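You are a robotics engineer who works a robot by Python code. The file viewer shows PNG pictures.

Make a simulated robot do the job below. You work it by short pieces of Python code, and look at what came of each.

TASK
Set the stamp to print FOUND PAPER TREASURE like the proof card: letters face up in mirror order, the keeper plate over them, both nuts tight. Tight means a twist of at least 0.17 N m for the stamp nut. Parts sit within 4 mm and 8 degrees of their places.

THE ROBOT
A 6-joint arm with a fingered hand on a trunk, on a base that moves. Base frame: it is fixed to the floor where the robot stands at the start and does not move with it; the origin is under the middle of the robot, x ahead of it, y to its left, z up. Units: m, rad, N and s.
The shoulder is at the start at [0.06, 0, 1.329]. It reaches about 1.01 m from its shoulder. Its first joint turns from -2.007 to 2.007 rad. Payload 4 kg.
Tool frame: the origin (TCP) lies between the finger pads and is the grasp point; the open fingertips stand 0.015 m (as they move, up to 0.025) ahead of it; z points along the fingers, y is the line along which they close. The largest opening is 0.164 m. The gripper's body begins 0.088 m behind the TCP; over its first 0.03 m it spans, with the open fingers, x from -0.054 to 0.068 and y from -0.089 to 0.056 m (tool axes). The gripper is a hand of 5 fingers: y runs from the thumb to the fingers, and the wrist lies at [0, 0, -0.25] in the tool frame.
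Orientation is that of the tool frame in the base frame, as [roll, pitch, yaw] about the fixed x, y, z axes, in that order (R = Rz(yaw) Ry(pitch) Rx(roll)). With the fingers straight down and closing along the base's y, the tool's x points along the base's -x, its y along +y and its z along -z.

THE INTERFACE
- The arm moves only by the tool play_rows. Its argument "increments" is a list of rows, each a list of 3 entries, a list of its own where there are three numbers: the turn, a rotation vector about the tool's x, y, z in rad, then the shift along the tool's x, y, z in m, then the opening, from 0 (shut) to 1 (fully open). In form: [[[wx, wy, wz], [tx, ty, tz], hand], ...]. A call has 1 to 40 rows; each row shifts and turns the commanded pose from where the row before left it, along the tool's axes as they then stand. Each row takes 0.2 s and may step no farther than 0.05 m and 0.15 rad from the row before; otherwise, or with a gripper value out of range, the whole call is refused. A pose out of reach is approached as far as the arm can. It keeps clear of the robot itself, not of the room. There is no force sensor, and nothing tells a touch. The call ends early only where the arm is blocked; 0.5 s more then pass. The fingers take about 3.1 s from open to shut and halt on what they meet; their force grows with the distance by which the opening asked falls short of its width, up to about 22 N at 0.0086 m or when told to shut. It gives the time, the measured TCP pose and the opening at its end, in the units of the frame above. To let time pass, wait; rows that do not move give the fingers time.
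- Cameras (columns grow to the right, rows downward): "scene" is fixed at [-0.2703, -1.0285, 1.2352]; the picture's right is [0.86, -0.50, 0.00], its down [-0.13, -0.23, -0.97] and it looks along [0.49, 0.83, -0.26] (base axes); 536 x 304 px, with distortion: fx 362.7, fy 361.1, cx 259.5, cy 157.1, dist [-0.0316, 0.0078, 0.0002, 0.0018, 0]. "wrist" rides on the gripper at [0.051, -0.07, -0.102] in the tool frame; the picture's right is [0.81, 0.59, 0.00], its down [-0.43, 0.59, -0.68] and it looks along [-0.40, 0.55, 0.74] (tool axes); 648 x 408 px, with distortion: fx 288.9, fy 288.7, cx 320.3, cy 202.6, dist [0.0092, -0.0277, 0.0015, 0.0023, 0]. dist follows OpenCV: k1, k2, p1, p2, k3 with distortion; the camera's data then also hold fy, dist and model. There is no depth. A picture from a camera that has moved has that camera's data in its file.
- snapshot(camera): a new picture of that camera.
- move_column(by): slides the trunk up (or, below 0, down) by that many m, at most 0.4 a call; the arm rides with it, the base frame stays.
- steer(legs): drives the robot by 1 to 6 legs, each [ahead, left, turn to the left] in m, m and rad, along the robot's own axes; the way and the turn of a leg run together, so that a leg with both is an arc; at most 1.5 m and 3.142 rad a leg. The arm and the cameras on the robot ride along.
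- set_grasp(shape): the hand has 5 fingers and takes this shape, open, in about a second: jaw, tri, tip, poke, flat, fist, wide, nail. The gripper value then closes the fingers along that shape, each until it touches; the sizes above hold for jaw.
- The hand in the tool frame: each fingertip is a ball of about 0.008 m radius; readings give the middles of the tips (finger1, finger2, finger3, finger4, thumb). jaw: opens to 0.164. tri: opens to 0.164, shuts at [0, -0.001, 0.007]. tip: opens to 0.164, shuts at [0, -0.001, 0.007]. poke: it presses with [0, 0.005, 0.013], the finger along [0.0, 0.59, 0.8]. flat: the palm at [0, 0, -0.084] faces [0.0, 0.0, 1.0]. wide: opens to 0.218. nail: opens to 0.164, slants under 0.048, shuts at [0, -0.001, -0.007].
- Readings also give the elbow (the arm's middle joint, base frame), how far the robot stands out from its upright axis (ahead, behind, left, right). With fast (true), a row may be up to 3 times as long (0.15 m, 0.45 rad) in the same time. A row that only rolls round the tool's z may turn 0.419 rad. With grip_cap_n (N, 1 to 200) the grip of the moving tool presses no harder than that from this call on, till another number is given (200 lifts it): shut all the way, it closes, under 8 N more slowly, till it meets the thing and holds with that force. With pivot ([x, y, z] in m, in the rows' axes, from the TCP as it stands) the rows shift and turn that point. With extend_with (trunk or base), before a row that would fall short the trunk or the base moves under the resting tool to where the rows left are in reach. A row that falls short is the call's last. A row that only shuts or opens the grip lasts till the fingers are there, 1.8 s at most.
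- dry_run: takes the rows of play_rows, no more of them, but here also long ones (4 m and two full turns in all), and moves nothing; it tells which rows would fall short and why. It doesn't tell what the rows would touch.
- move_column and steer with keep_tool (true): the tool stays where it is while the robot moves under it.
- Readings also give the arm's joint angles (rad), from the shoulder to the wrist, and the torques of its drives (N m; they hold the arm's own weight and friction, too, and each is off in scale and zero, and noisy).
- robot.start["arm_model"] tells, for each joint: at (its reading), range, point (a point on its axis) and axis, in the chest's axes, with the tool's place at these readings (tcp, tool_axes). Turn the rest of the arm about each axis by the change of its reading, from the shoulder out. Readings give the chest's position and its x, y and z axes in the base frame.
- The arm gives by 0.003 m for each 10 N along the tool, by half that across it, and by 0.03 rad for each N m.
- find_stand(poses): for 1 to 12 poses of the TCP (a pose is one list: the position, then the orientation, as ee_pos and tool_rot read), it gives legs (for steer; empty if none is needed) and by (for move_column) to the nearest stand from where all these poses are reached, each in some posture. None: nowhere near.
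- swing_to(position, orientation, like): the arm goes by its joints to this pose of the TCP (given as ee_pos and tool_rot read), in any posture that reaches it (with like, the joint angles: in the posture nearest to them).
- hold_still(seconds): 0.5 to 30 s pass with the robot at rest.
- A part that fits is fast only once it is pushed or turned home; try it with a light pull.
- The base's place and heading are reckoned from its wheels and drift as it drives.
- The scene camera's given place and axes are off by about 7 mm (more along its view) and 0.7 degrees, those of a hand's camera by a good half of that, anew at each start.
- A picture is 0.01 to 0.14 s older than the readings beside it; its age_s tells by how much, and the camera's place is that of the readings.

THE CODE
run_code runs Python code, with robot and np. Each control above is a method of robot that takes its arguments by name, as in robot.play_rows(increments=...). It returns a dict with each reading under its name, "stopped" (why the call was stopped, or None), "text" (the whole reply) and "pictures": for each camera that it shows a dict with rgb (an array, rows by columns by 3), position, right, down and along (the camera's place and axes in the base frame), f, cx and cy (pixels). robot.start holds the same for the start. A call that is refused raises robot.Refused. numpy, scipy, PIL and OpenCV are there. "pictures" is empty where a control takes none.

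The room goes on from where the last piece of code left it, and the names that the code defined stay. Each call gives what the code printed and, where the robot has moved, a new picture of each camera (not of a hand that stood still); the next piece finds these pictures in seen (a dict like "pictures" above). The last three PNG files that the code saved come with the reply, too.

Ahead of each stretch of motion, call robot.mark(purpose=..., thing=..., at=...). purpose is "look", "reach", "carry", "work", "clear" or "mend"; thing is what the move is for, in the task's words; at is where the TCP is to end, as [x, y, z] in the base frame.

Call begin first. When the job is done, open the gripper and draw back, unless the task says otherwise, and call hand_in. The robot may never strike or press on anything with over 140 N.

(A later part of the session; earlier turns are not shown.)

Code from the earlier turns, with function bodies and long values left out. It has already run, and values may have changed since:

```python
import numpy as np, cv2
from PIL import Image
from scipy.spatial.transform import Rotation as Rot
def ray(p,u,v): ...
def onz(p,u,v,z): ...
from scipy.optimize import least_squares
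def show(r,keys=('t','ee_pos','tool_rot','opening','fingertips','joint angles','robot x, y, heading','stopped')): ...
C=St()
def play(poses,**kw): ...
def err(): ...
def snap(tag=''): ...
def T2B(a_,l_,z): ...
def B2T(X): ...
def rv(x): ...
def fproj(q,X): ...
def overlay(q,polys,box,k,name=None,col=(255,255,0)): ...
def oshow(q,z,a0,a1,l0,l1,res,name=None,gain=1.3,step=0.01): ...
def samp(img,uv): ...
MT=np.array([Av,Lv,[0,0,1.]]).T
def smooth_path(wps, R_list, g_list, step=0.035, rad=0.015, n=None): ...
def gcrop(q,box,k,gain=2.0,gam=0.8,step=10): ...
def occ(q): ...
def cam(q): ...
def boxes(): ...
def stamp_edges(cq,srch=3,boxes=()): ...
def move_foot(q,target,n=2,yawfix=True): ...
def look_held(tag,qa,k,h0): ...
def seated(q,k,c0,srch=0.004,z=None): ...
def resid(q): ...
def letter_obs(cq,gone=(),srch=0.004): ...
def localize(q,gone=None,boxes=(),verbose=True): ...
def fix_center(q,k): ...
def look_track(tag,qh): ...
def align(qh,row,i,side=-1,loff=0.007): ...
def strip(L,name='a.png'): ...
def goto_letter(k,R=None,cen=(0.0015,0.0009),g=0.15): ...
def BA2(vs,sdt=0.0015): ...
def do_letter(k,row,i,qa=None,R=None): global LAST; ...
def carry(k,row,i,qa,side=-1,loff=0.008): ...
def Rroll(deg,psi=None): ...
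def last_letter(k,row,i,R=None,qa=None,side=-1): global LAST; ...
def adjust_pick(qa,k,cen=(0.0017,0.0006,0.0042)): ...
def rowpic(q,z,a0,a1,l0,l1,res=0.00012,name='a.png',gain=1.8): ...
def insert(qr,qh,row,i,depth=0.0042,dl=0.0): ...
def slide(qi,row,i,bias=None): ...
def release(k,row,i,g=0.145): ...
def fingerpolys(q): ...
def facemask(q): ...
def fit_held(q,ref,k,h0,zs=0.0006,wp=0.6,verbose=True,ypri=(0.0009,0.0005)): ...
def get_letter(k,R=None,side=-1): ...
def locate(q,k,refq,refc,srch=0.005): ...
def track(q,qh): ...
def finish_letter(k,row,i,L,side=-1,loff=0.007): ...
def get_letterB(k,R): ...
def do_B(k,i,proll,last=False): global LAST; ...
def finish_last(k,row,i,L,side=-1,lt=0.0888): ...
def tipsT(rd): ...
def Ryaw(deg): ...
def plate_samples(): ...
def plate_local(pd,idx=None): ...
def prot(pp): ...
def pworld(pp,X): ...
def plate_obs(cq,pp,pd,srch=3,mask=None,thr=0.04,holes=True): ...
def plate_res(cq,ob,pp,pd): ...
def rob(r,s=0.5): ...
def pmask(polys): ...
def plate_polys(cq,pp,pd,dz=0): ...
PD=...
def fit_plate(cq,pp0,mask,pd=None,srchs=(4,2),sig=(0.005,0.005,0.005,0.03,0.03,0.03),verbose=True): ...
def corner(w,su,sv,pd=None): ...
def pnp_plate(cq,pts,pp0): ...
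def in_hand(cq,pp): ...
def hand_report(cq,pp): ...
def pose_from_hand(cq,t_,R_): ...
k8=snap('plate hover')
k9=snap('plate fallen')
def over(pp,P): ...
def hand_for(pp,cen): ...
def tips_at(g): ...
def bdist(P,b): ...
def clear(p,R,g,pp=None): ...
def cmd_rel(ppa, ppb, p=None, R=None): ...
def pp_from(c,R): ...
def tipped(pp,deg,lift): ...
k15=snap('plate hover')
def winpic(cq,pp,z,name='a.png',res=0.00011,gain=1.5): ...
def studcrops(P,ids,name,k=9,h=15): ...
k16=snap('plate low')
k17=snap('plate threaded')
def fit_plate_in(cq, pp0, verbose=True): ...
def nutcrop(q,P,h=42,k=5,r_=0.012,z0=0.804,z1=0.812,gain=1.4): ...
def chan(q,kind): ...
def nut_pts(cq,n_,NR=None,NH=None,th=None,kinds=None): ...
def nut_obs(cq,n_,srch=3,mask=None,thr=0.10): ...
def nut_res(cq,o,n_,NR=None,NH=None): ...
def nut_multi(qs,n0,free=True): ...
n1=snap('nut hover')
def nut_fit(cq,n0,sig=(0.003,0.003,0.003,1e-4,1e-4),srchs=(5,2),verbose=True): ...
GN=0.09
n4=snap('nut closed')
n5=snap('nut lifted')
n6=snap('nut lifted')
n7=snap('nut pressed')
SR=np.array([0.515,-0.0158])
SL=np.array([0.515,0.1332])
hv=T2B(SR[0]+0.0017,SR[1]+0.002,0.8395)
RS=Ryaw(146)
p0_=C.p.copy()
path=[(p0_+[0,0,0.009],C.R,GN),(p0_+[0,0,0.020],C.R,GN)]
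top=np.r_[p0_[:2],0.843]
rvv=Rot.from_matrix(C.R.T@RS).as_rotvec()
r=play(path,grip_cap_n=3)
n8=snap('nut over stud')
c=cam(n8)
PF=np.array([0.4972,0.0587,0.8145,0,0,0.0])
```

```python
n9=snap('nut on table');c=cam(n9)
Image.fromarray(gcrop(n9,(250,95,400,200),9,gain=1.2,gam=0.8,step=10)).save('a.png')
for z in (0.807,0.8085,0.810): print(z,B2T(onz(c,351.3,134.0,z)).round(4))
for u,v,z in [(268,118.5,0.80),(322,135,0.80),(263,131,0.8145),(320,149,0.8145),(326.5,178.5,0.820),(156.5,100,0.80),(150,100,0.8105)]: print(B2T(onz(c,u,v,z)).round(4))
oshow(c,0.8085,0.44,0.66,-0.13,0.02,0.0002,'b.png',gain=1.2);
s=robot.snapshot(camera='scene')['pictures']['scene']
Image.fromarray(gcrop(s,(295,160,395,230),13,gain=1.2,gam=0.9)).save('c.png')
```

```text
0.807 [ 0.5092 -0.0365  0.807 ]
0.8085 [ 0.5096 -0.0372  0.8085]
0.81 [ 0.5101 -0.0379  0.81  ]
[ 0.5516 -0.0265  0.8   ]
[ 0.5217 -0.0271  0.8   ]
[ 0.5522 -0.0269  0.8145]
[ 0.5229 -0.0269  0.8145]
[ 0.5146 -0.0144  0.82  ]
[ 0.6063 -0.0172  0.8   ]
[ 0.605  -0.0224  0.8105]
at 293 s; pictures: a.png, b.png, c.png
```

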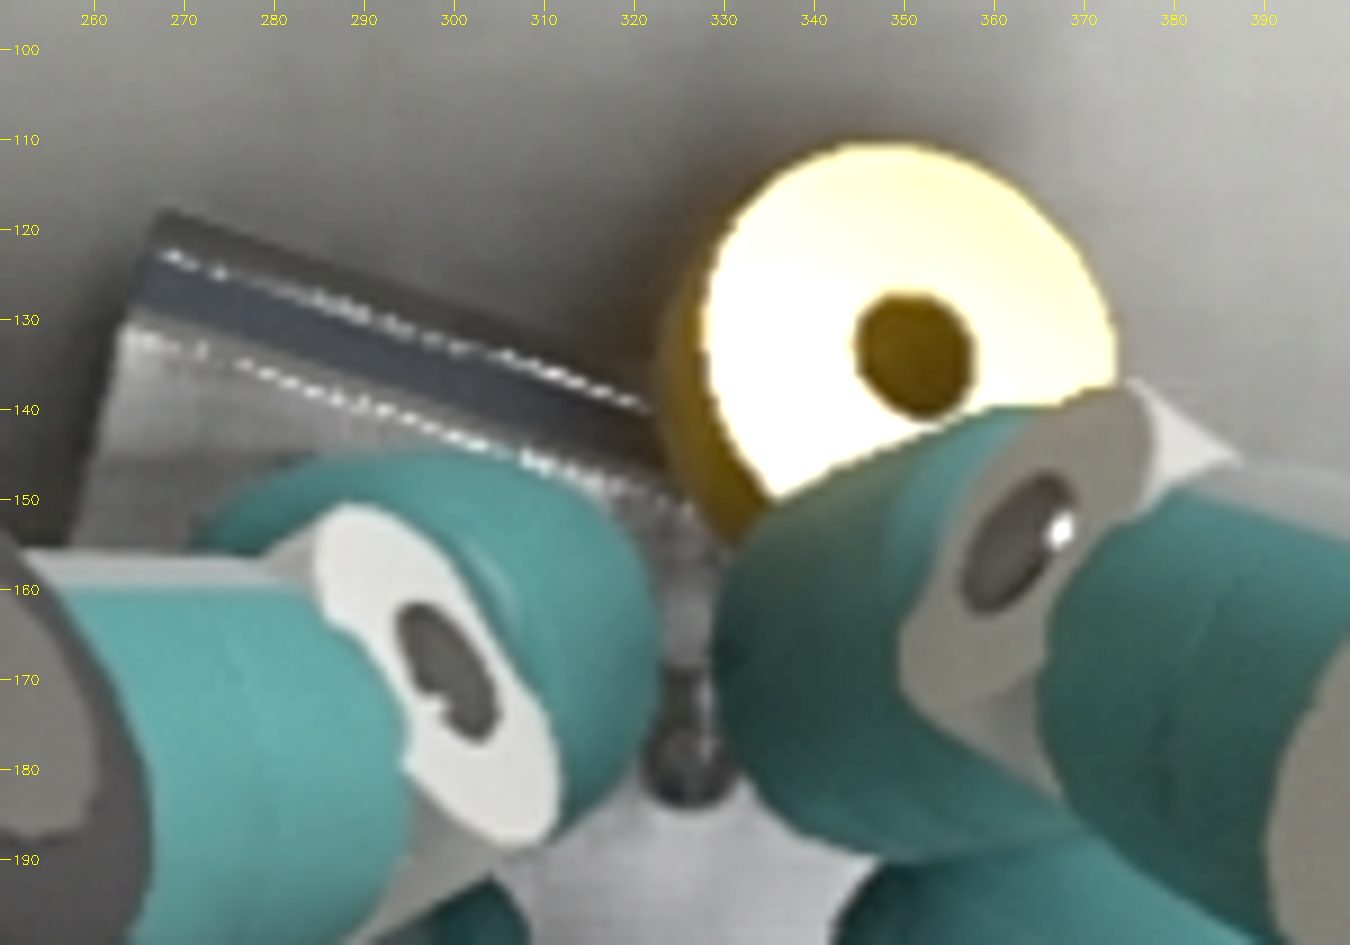

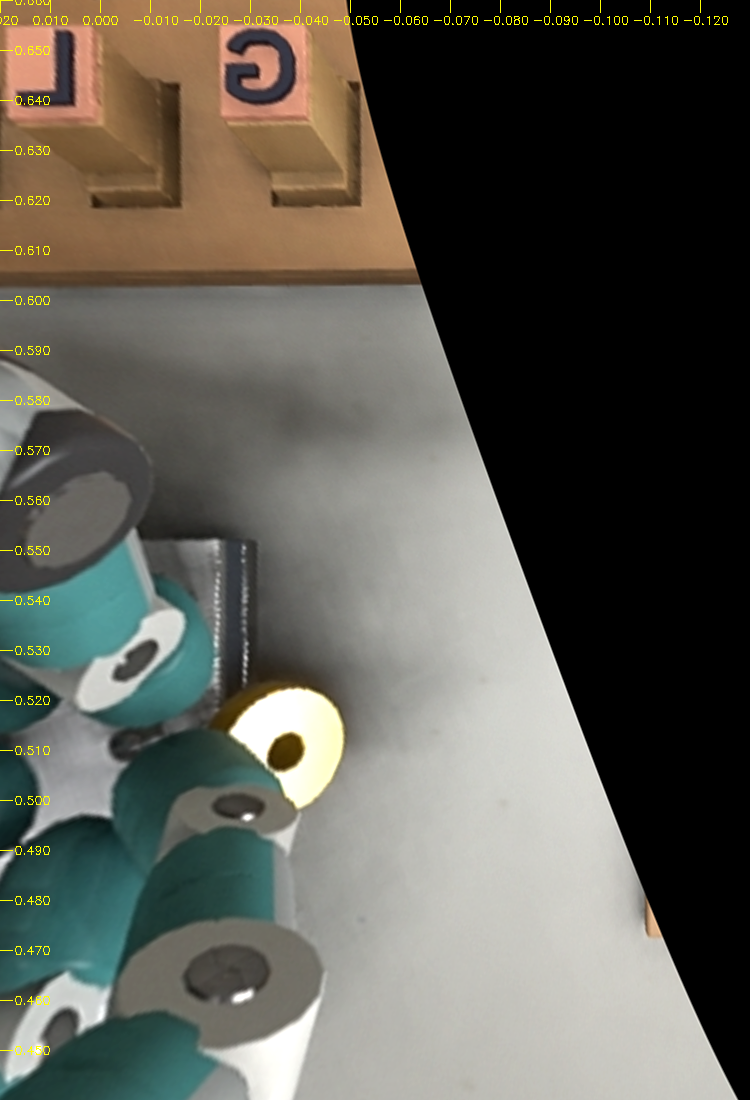

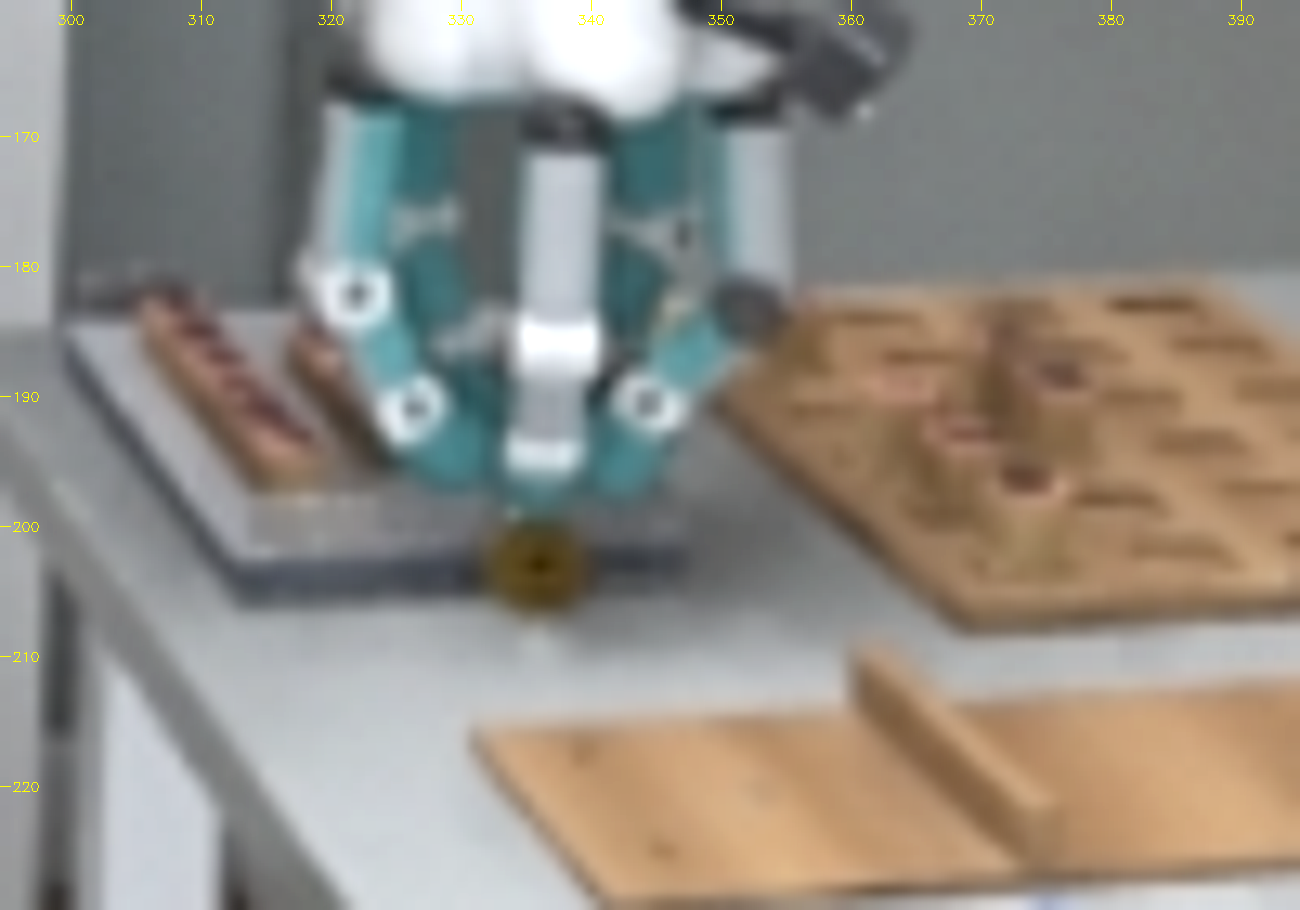

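```python
im=n9['rgb'].astype(np.float32);br=cv2.GaussianBlur(im[...,1],(0,0),0.5)
pts=[]
for th_ in np.radians(np.arange(-230,10,8)):
    d=np.array([np.cos(th_),np.sin(th_)]);ss=np.arange(12,32,0.1);P=np.array([351,133.5])+ss[:,None]*d;v=samp(br,P)
    i=np.argmax(v<(v[:20].mean()+v[-20:].mean())/2) if v[0]>200 else 0
    if i>0: pts.append(P[i])
pts=np.array(pts);pts=pts[~((pts[:,1]>136)&(pts[:,0]>337))];print(len(pts))
hp=[]
for th_ in np.radians(np.arange(0,360,15)):
    d=np.array([np.cos(th_),np.sin(th_)]);ss=np.arange(2,10,0.1);P=np.array([351.3,134])+ss[:,None]*d;v=samp(br,P);i=np.argmax(v>165)
    if i>0 and P[i,1]<139.5: hp.append(P[i])
hp=np.array(hp)
def planer(cq,x,uv):
    nn=MT@rv([x[3],x[4],0])[:,2];c_=MT@x[:3];out=[]
    for u,v in uv:
        o,d=ray(cq,u,v);out.append(np.linalg.norm(o+d*((c_-o)@nn)/(d@nn)-c_))
    return np.array(out)
for rf in (0.0116,0.0120):
  for rx0 in (0.9,0.0):
    so=least_squares(lambda x:np.r_[planer(c,x,pts)-rf,planer(c,x,hp)-x[5]]*1000,np.array([0.51,-0.04,0.813,rx0,0,0.0035]),x_scale=1e-3)
    nn=rv([so.x[3],so.x[4],0])[:,2];print(rf,so.x.round(4),'normal',nn.round(2),'rms',np.sqrt((so.fun**2).mean()).round(3))
    if rf==0.0116 and rx0==0.9: NL=so.x[:5].copy()
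def nut_polys(cq,n_,r_=0.012,h=0.0085):
    t=np.linspace(0,2*np.pi,60);R=MT@rv([n_[3],n_[4],0]);return [fproj(cq,np.c_[rr*np.cos(t),rr*np.sin(t),0*t-z]@R.T+MT@n_[:3]) for rr,z in((r_,0),(r_,h),(0.0035,0))]
overlay(n9,nut_polys(c,NL)+plate_polys(c,PF,PD),(250,95,400,200),9,'a.png',col=(255,0,0));
```

```text
29
0.0116 [ 0.5128 -0.0419  0.8185  0.9483  0.0091  0.0036] normal [ 0.01 -0.81  0.58] rms 0.065
0.0116 [ 0.5119 -0.0396  0.8144 -0.0944  0.3581  0.0037] normal [0.35 0.09 0.93] rms 0.335
0.012 [ 0.5115 -0.0399  0.8142  0.9483  0.0091  0.0037] normal [ 0.01 -0.81  0.58] rms 0.067
0.012 [ 0.5105 -0.0375  0.81   -0.0944  0.3581  0.0038] normal [0.35 0.09 0.93] rms 0.347
at 293 s; pictures: a.png
```

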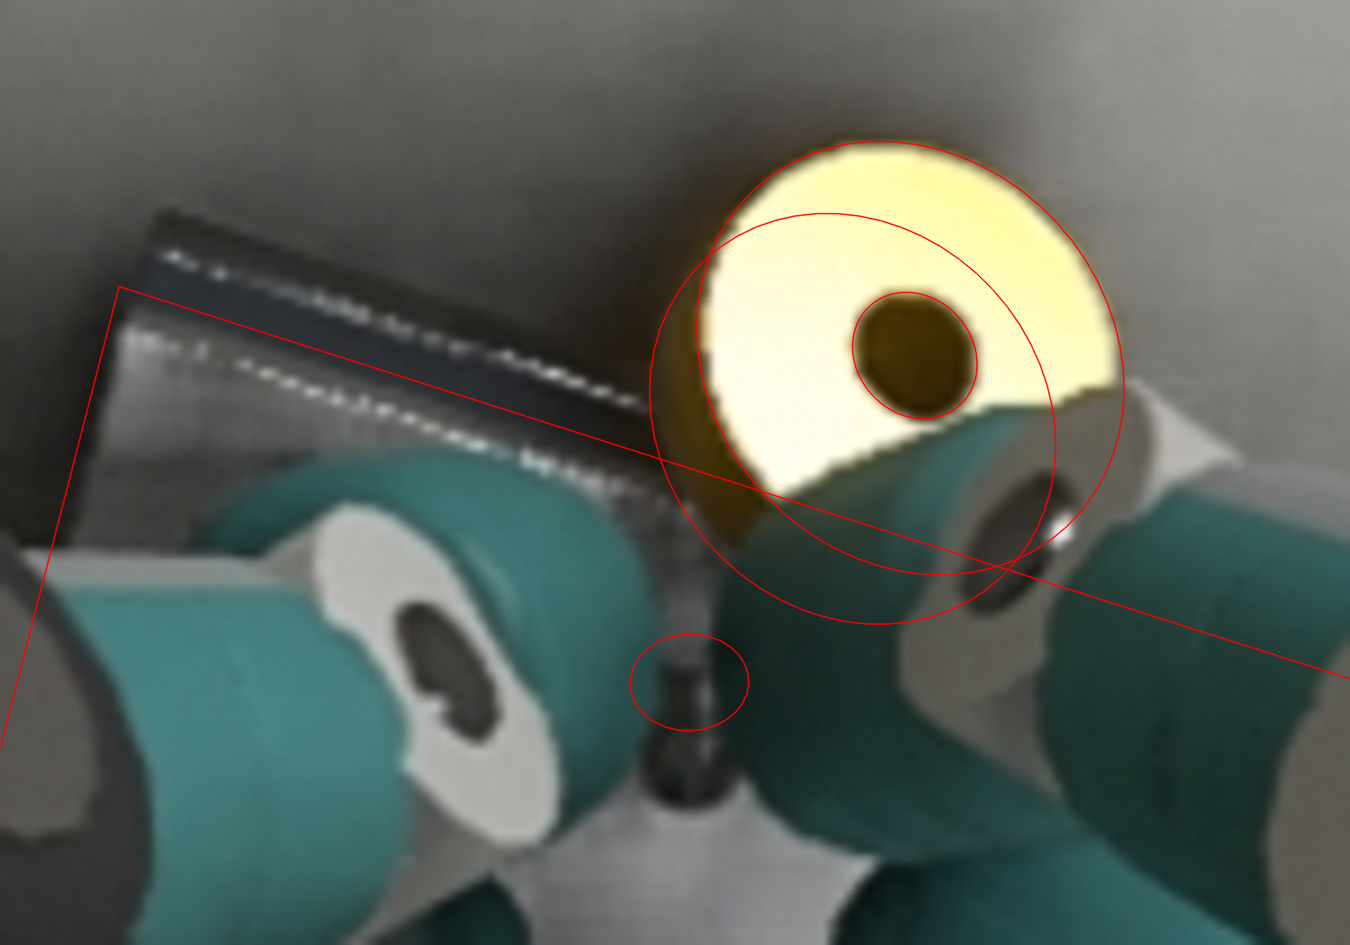

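```python
robot.mark(purpose='reach',thing='stamp nut',at=[float(x) for x in T2B(0.657,-0.168,0.81)])
p0_=C.p.copy()
r=play([(p0_+[0,0,0.006],C.R,0.14),(p0_+T2B(0.002,-0.002,0.016),C.R,0.2),(p0_+T2B(0.006,-0.006,0.025),C.R,0.26)],grip_cap_n=200)
r=robot.set_grasp(shape='nail');C.last=r;C.g=1.0;show(r,('t','ee_pos','opening','fingertips','stopped'))
hv=T2B(0.657+0.001,-0.168+0.0015,0.845);RN=Ryaw(93)
pa=smooth_path([C.p,np.r_[hv[:2],0.864],hv],(C.R,RN),(1.0,0.21),rad=0.02,n=14)
out=[(p_,R_,1.0+(0.21-1.0)*min(1,(i+1)/13)) for i,(p_,R_,g_) in enumerate(pa)]
r=play(out);show(r);print(err(),r['joint torques'])
m1=snap('nut2 hover');Image.fromarray(m1['rgb']).resize((1296,816),Image.BICUBIC).save('w.png')
Image.fromarray(gcrop(m1,(240,120,430,290),7,gain=1.5,step=10)).save('a.png')
s=robot.snapshot(camera='scene')['pictures']['scene']
Image.fromarray(gcrop(s,(345,150,455,235),12,gain=1.2,gam=0.9)).save('c.png')
```

```text
t 295.3
ee_pos [0.4753, -0.2125, 0.8664]
opening 0.156
fingertips [[0.1067, -0.0355, -0.0065], [0.0522, 0.0715, 0.007], [-0.0519, 0.0711, 0.0067], [-0.1084, -0.0353, -0.0059], [0.0003, -0.0893, 0.0066]]
stopped None
t 298.8
ee_pos [0.549, -0.4001, 0.8479]
tool_rot [-3.135, -0.001, 2.821]
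opening 0.038
fingertips [[0.1124, -0.037, -0.011], [0.0154, 0.0206, -0.0082], [-0.0144, 0.0203, -0.0081], [-0.1117, -0.0357, -0.011], [-0.0001, -0.0298, -0.0071]]
joint angles [0.674, 0.716, 0.0, 1.684, -0.009, 0.742, -1.916]
robot x, y, heading [0.045, -0.0503, -0.006]
stopped None
('pos err mm', array([-0.8, -2.1,  2.9]), 'rot err mrad', array([-5.9,  3. ,  5.8])) [-0.09, -22.2, 1.76, -7.25, -0.09, -0.19, 0.12]
at 299 s; pictures: scene, wrist, w.png, a.png, c.png
```

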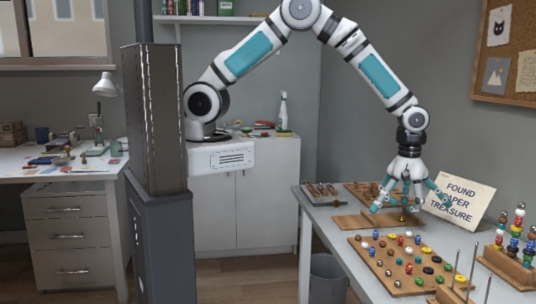

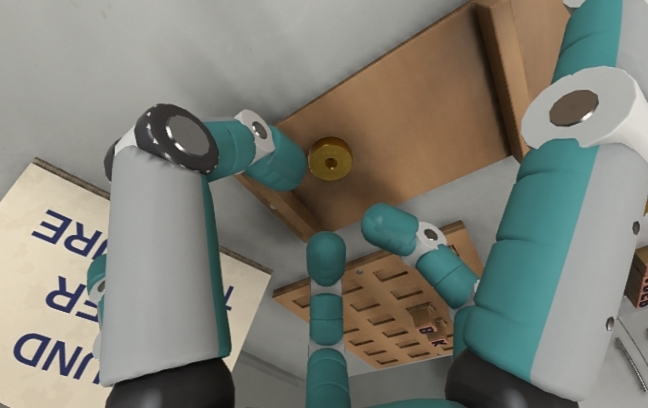

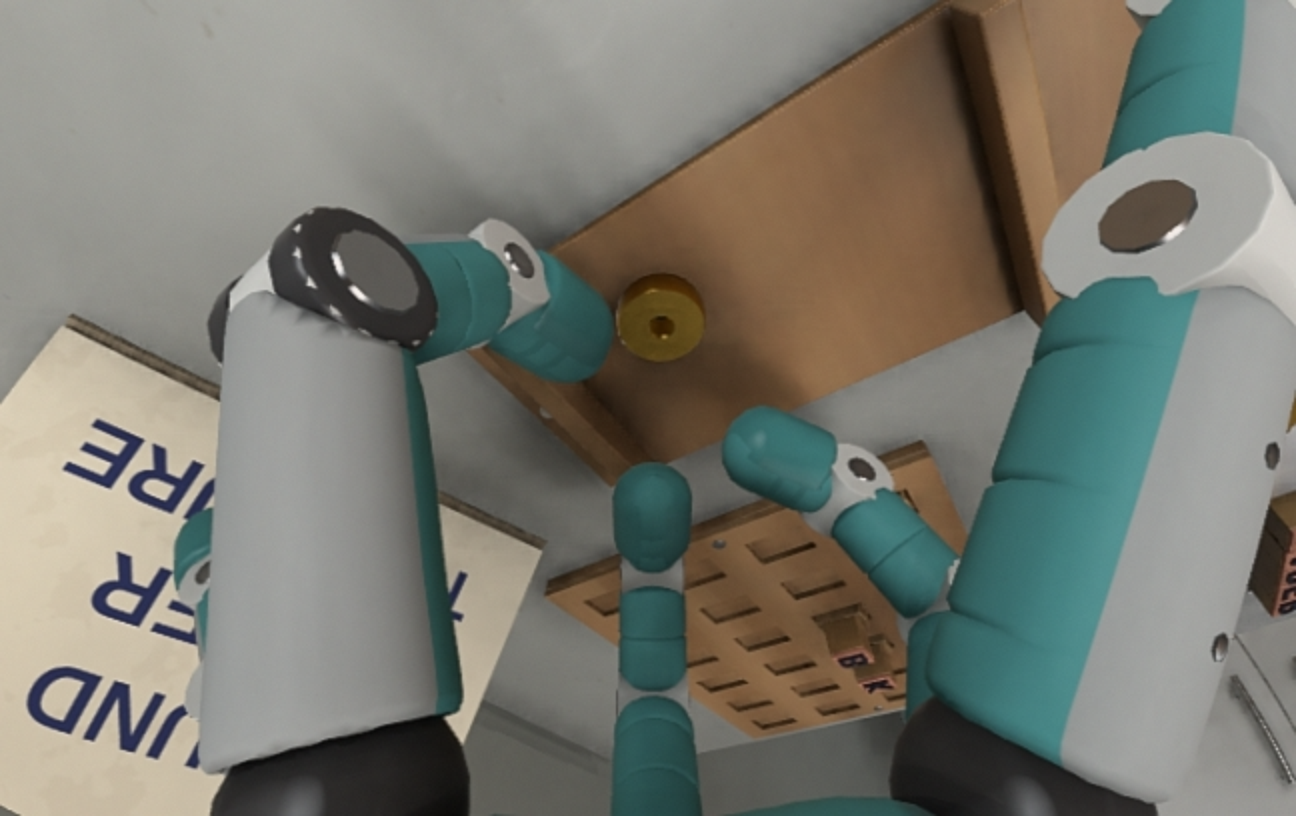

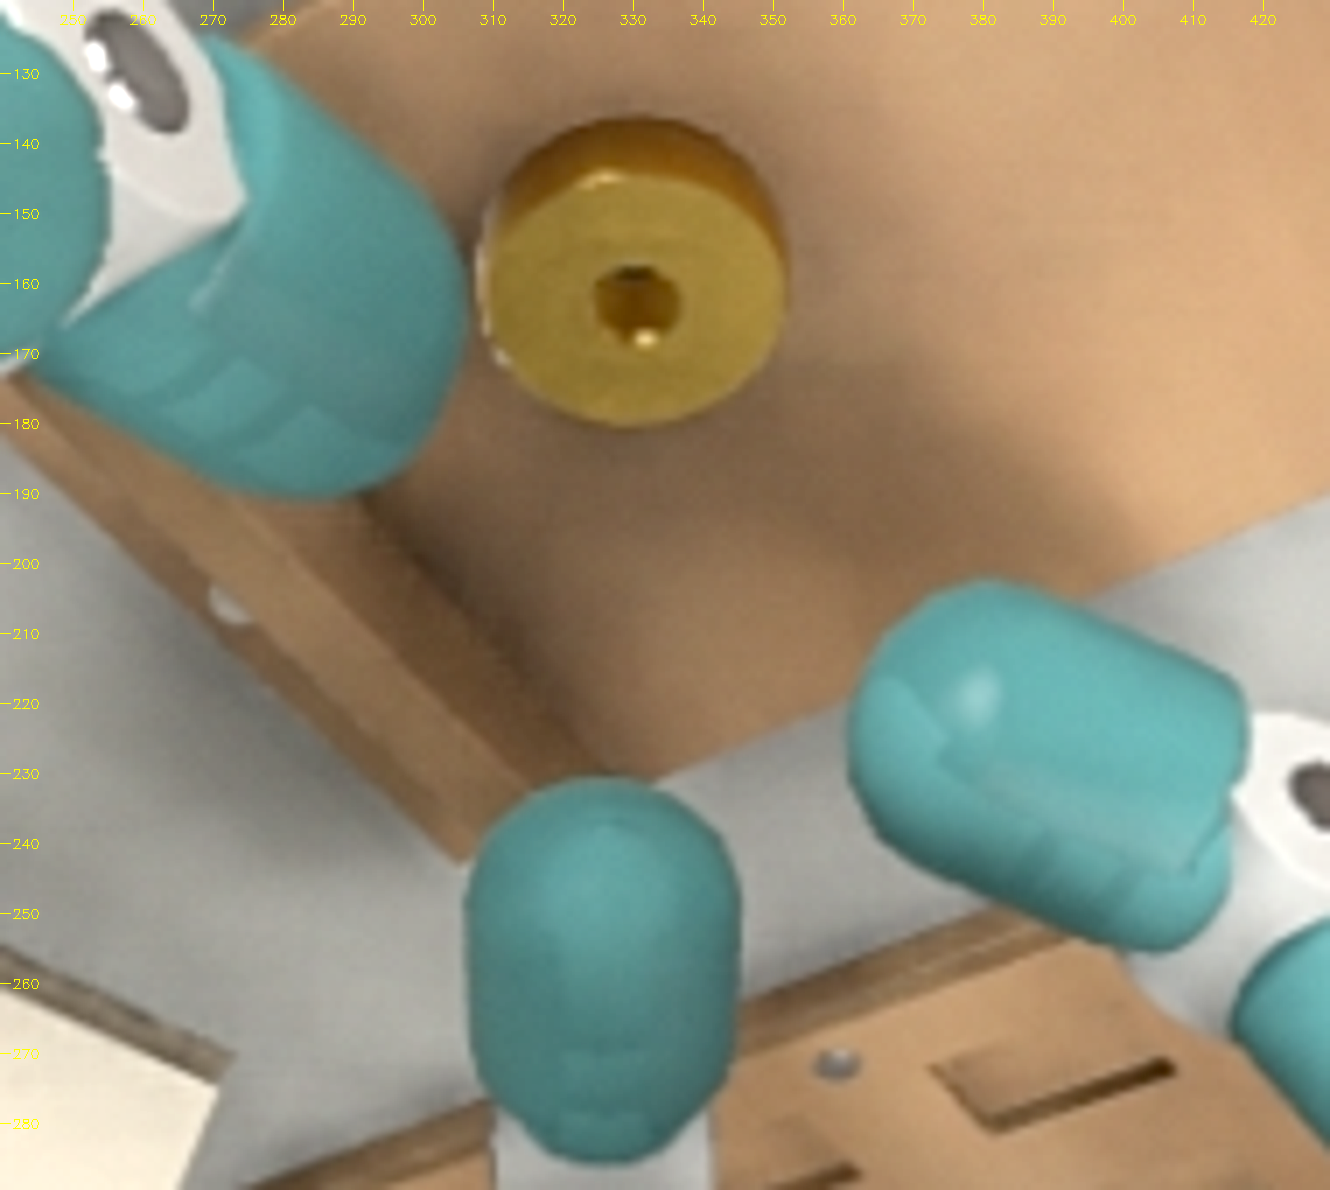

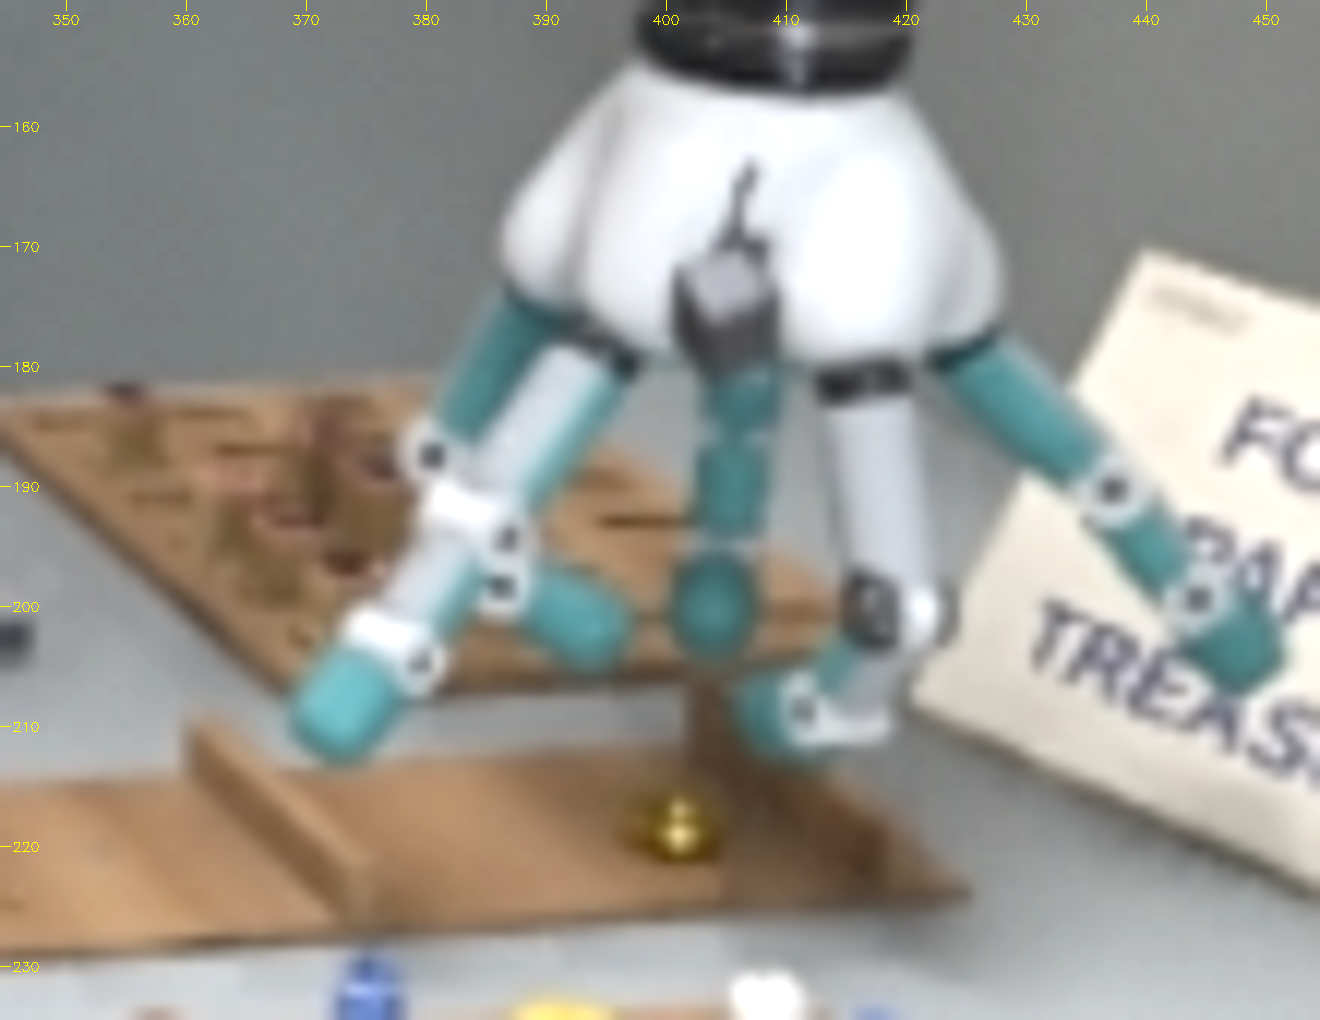

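```python
c=cam(m1)
N2=nut_fit(c,np.array([0.657,-0.168,0.8141,0,0]),sig=(0.004,0.004,0.0003,1e-4,1e-4))
print('hole',B2T(onz(c,330.5,162.5,0.8141)).round(4))
x2=nut_multi([m1,k9,k8,k15,k16,k17],N2[:3])
print('tp',B2T(c['tp']))
print('rail far',[B2T(onz(c,u,v,0.8195)).round(4) for u,v in [(305,243),(316,232),(262,183)]])
print('rail near',[B2T(onz(c,u,v,0.8195)).round(4) for u,v in [(490,8),(505,0),(528,150)]])
print('board',[B2T(onz(c,u,v,0.8053)).round(4) for u,v in [(280,122),(470,2),(340,228),(505,157)]])
print('card',[B2T(onz(c,u,v,0.80)).round(4) for u,v in [(36,158),(108,192),(272,270)]])
c1=cam(n1);print('bead board',[B2T(onz(c1,u,v,z)).round(4) for u,v,z in [(33,149,0.80),(133,0,0.80),(30,142,0.808),(125,0,0.808)]])
overlay(m1,nut_polys(c,N2),(280,120,380,200),10,'a.png',col=(0,255,255));
```

```text
nut [ 0.6576 -0.1662  0.8136] tilt [-0.  0.] top in tool [ 1.2  3.  34.5] n 63 med 0.22
hole [ 0.6574 -0.1665  0.8141]
[ 0.6571 -0.1671  0.814   0.0114  0.009 ] [61, 57, 67, 67, 64, 64] 0.26
tp [ 0.6591 -0.1689  0.8481]
rail far [array([ 0.7048, -0.1222,  0.8195]), array([ 0.6923, -0.1276,  0.8195]), array([ 0.6956, -0.1786,  0.8195])]
rail near [array([ 0.5692, -0.1975,  0.8195]), array([ 0.5638, -0.1973,  0.8195]), array([ 0.5658, -0.1219,  0.8195])]
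board [array([ 0.6697, -0.1979,  0.8053]), array([ 0.571 , -0.1986,  0.8053]), array([ 0.684 , -0.1087,  0.8053]), array([ 0.5726, -0.11  ,  0.8053])]
card [array([ 0.814, -0.26 ,  0.8  ]), array([ 0.8007, -0.2185,  0.8   ]), array([ 0.7639, -0.0887,  0.8   ])]
bead board [array([ 0.6508, -0.2565,  0.8   ]), array([ 0.5361, -0.2566,  0.8   ]), array([ 0.6369, -0.2575,  0.808 ]), array([ 0.5346, -0.2568,  0.808 ])]
at 299 s; pictures: a.png
```

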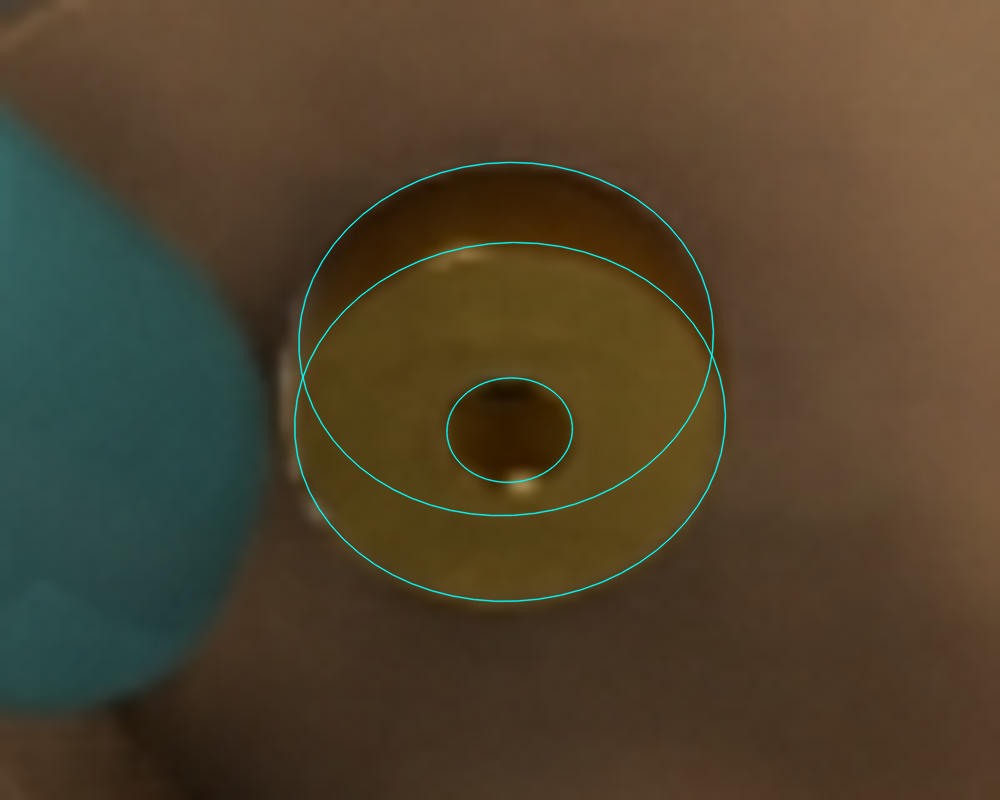

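```python
RN=Ryaw(99);e_=c['tp']-C.p
tg=T2B(0.6574,-0.1665,0.8065)-RN@np.array([0,-0.0022,0])-e_*np.array([1,1,0.8])
r=play([(tg+[0,0,h],RN,0.21) for h in (0.028,0.016,0.007,0.002,0.0)]);show(r,('t','opening','fingertips'));print(err(),r['joint torques'])
m2=snap('nut2 around');c=cam(m2);print(B2T(c['tp']))
nn=nut_fit(c,np.array([0.6574,-0.1665,0.8141,0,0]),sig=(0.004,0.004,0.0003,1e-4,1e-4))
Image.fromarray(gcrop(m2,(240,120,430,290),7,gain=1.7,step=10)).save('a.png')
```

```text
t 300.1
opening 0.0349
fingertips [[0.1125, -0.0361, -0.0112], [0.0154, 0.0206, -0.0082], [-0.0147, 0.02, -0.0078], [-0.1128, -0.0373, -0.0109], [0.0007, -0.0249, -0.0077]]
('pos err mm', array([-1.4,  0.1,  2.1]), 'rot err mrad', array([-4.4,  6.1,  2.1])) [0.1, -22.08, 1.73, -6.65, -0.04, -0.21, 0.2]
[ 0.6553 -0.1632  0.8059]
nut [ 0.6572 -0.1667  0.8138] tilt [-0.  0.] top in tool [-1.4 -3.8 -7.9] n 42 med 0.25
at 300 s; pictures: scene, wrist, a.png
```

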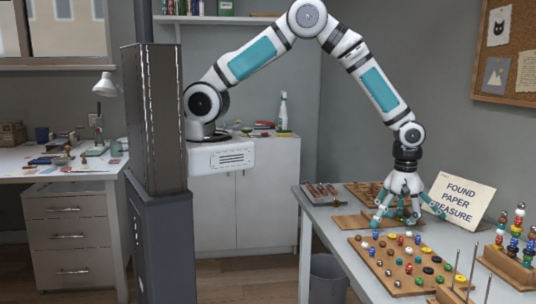

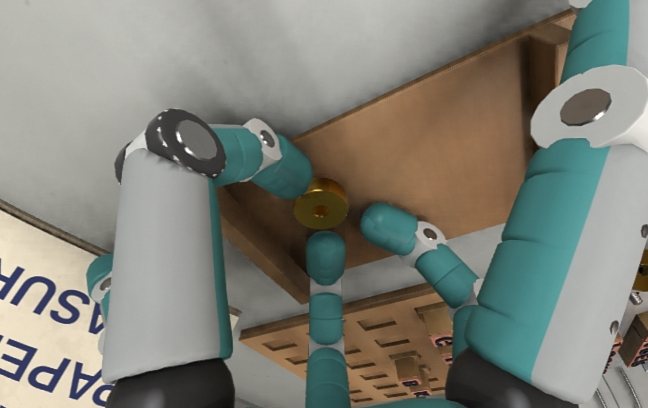

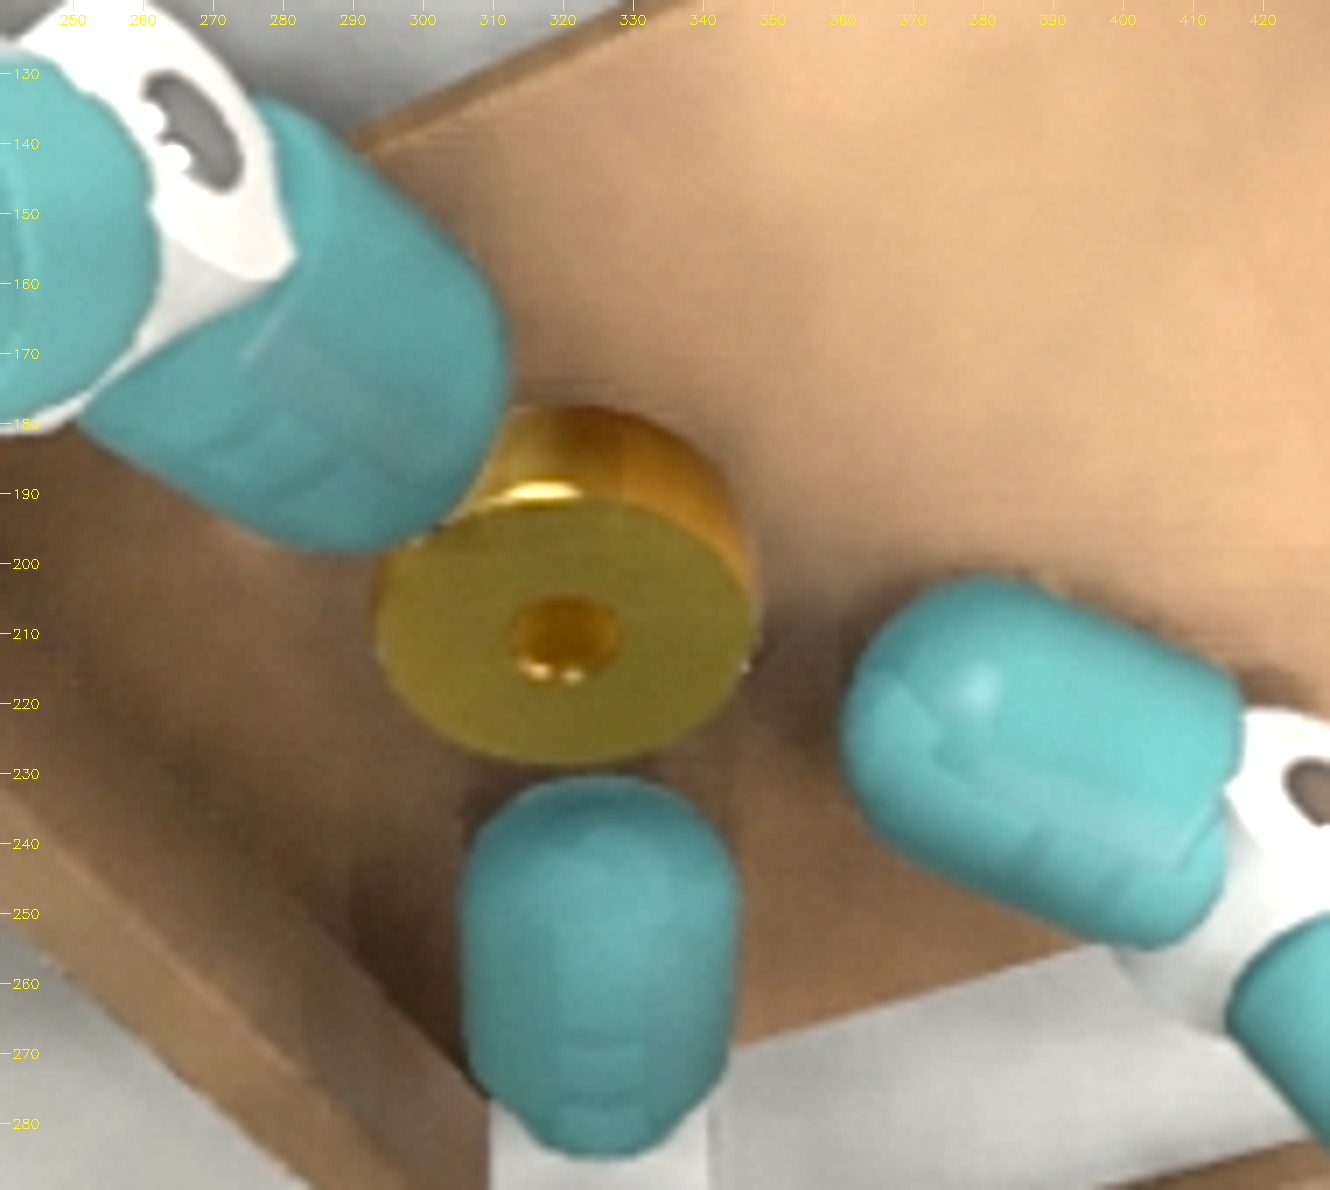

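```python
tg=C.p+C.R@np.array([-0.0012,-0.0032,0.0020])
r=play([(C.p+C.R@np.array([-0.001,-0.0026,0.0002]),C.R,0.21),(tg,C.R,0.21)]);show(r,('t','opening','fingertips'));print(err(),r['joint torques'])
m3=snap('nut2 around');c=cam(m3);print(B2T(c['tp']))
nn=nut_fit(c,np.array([0.6574,-0.1665,0.8141,0,0]),sig=(0.004,0.004,0.0003,1e-4,1e-4))
```

```text
t 300.9
opening 0.0351
fingertips [[0.1125, -0.0361, -0.0112], [0.0154, 0.0206, -0.0082], [-0.0136, 0.0203, -0.0078], [-0.1128, -0.0373, -0.0109], [0.0007, -0.0249, -0.0077]]
('pos err mm', array([-0.9,  1.1,  1.6]), 'rot err mrad', array([-4.8,  4.2,  2.1])) [-0.09, -20.61, 1.73, -6.25, 0.0, -0.27, 0.22]
[ 0.6574 -0.1652  0.8045]
nut [ 0.6567 -0.1676  0.8142] tilt [-0. -0.] top in tool [ 1.1 -2.3 -9.7] n 42 med 0.24
at 301 s; pictures: scene, wrist
```

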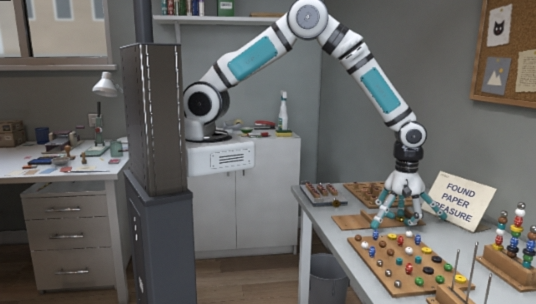

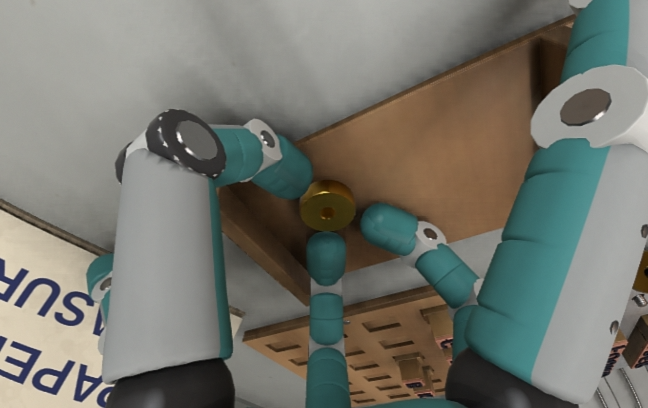

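```python
GN=0.0
r=play([(C.p,C.R,GN)],grip_cap_n=5);show(r,('t','opening','fingertips'));print(err(),r['joint torques'])
m4=snap('nut2 closed');print(B2T(cam(m4)['tp']))
robot.mark(purpose='carry',thing='stamp nut',at=[float(x) for x in T2B(*SL,0.82)])
r=play([(C.p+[0,0,0.004],C.R,GN),(C.p+[0,0,0.012],C.R,GN)]);show(r,('t','opening','fingertips'));print(err(),r['joint torques'])
m5=snap('nut2 lifted');print(B2T(cam(m5)['tp']))
Image.fromarray(np.hstack([gcrop(q,(285,160,375,260),8,gain=2.0,step=5) for q in (m4,m5)])).save('a.png')
```

```text
t 301.6
opening 0.0239
fingertips [[0.1125, -0.0361, -0.0112], [0.012, 0.0165, -0.0087], [-0.0119, 0.0165, -0.0085], [-0.1128, -0.0373, -0.0109], [0.0005, -0.0192, -0.0074]]
('pos err mm', array([-0.4,  1. ,  1.7]), 'rot err mrad', array([-4.8,  4.2,  2.1])) [0.39, -20.42, 1.77, -5.73, 0.04, -0.26, 0.14]
[ 0.6579 -0.1651  0.8046]
t 302.6
opening 0.0206
fingertips [[0.1016, -0.0325, -0.0017], [0.0124, 0.0158, -0.0077], [-0.01, 0.0144, -0.0076], [-0.1021, -0.0329, -0.0019], [0.0, -0.0171, -0.0076]]
('pos err mm', array([-1.1, -1.3,  0.2]), 'rot err mrad', array([-4.8,  4.2,  0.1])) [-0.13, -22.61, 1.85, -7.27, -0.03, -0.02, 0.2]
[ 0.6574 -0.167   0.815 ]
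at 303 s; pictures: scene, wrist, a.png
```

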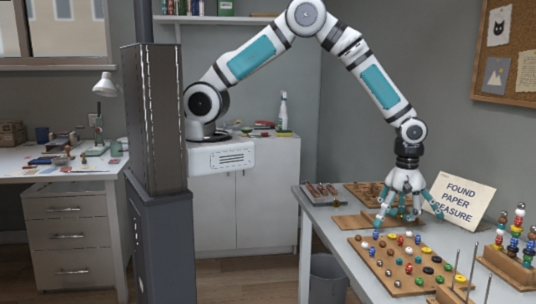

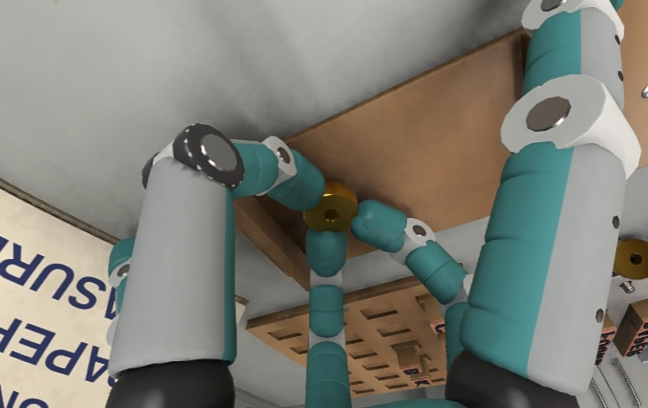

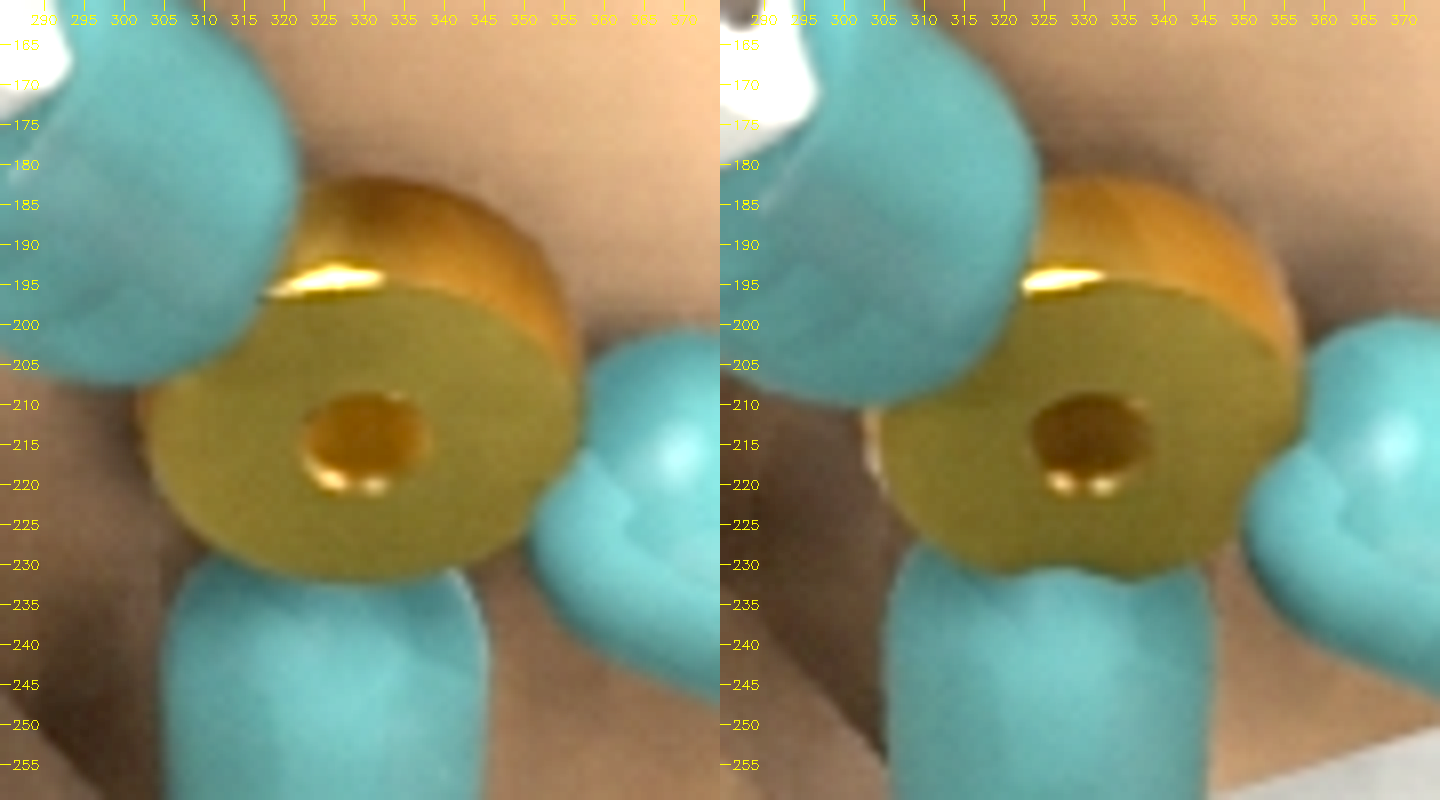

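```python
def held_nut(q,z0=-0.0097,verbose=True,sig=(0.003,0.003,0.0005,0.05,0.05)):
    cq=cam(q);n0=np.r_[MT.T@(cq['tp']+cq['tR']@np.array([0.0,0.0,z0])),0,0]
    n_=nut_fit(cq,n0,sig=sig,verbose=verbose);return n_,cq['tR'].T@(MT@n_[:3]-cq['tp'])
_,h5=held_nut(m5)
RS=Ryaw(50);hv=T2B(SL[0]+0.0017,SL[1]+0.002,0.8355)-RS@np.r_[h5[:2],0]
pa=smooth_path([C.p,np.r_[C.p[:2],0.858],np.r_[hv[:2],0.858],hv],(C.R,RS),(GN,GN),rad=0.010,n=17)
rvv=Rot.from_matrix(C.R.T@RS).as_rotvec();n_=len(pa);out=[]
for i,(p_,R_,g_) in enumerate(pa):
    u=np.clip((i-2)/(n_-6),0,1);us=0.45*u+0.55*(0.5-0.5*np.cos(np.pi*u));out.append((p_,C.R@rv(rvv*us),GN))
for p_,R_,g_ in out: print(B2T(p_).round(3),[B2T(p_+R_@np.array([sg*0.098,-0.032,0.002+0.009])).round(3) for sg in(1,-1)])
```

```text
nut [ 0.656  -0.1668  0.8242] tilt [-0.2 -0.8] top in tool [ 1.4  0.4 -9.2] n 22 med 0.34
[ 0.658 -0.165  0.822] [array([ 0.566, -0.212,  0.811]), array([ 0.759, -0.181,  0.811])]
[ 0.658 -0.165  0.835] [array([ 0.566, -0.212,  0.824]), array([ 0.759, -0.181,  0.824])]
[ 0.657 -0.163  0.852] [array([ 0.565, -0.21 ,  0.841]), array([ 0.759, -0.18 ,  0.841])]
[ 0.648 -0.145  0.858] [array([ 0.554, -0.188,  0.847]), array([ 0.749, -0.166,  0.847])]
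[ 0.637 -0.122  0.858] [array([ 0.541, -0.159,  0.847]), array([ 0.737, -0.149,  0.847])]
[ 0.625 -0.096  0.858] [array([ 0.527, -0.125,  0.847]), array([ 0.722, -0.131,  0.847])]
[ 0.613 -0.069  0.858] [array([ 0.511, -0.089,  0.847]), array([ 0.706, -0.112,  0.847])]
[ 0.599 -0.04   0.858] [array([ 0.496, -0.05 ,  0.847]), array([ 0.688, -0.092,  0.847])]
[ 0.585 -0.011  0.858] [array([ 0.482, -0.01 ,  0.847]), array([ 0.668, -0.072,  0.847])]
[0.572 0.018 0.858] [array([0.469, 0.029, 0.847]), array([ 0.648, -0.051,  0.847])]
[0.559 0.046 0.858] [array([0.458, 0.066, 0.847]), array([ 0.629, -0.03 ,  0.847])]
[0.547 0.071 0.858] [array([0.448, 0.1  , 0.847]), array([ 0.61 , -0.01 ,  0.847])]
[0.536 0.094 0.858] [array([0.439, 0.129, 0.847]), array([0.594, 0.009, 0.847])]
[0.527 0.114 0.858] [array([0.431, 0.153, 0.847]), array([0.581, 0.027, 0.847])]
[0.52  0.13  0.854] [array([0.424, 0.168, 0.843]), array([0.574, 0.042, 0.843])]
[0.518 0.134 0.844] [array([0.422, 0.172, 0.833]), array([0.572, 0.047, 0.833])]
[0.518 0.134 0.836] [array([0.422, 0.172, 0.824]), array([0.572, 0.047, 0.824])]
at 303 s; pictures: none, as the robot has not moved
```

```python
r=play(out,grip_cap_n=4);show(r,('t','opening','fingertips','joint angles'));print(err(),r['joint torques'])
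m6=snap('nut2 over stud');c=cam(m6);print(B2T(c['tp']))
Image.fromarray(np.hstack([gcrop(q,(285,140,375,260),8,gain=1.8,step=5) for q in (m5,m6)])).save('a.png')
def stud_polys(cq,S,z0=0.8145,z1=0.820):
    t=np.linspace(0,2*np.pi,30);return [fproj(cq,np.array([T2B(S[0]+rr*np.cos(x),S[1]+rr*np.sin(x),z) for x in t])) for z,rr in((z0,0.0035),(z1,0.0025))]
overlay(m6,plate_polys(c,PF,PD)+stud_polys(c,SL),(0,0,648,408),2,'b.png',col=(255,0,0));
```

```text
t 307.2
opening 0.0203
fingertips [[0.0961, -0.0325, 0.0008], [0.0108, 0.0161, -0.0073], [-0.01, 0.0144, -0.0076], [-0.097, -0.0318, 0.0014], [-0.0003, -0.017, -0.0072]]
joint angles [0.047, 0.473, 0.0, 2.18, -0.007, 0.49, -0.538]
('pos err mm', array([-2.2, -0.2,  2. ]), 'rot err mrad', array([-3.9,  3.1,  1.3])) [0.37, -15.56, 1.87, -5.82, 0.03, 0.01, 0.14]
[0.5165 0.1324 0.8373]
at 307 s; pictures: scene, wrist, a.png, b.png
```

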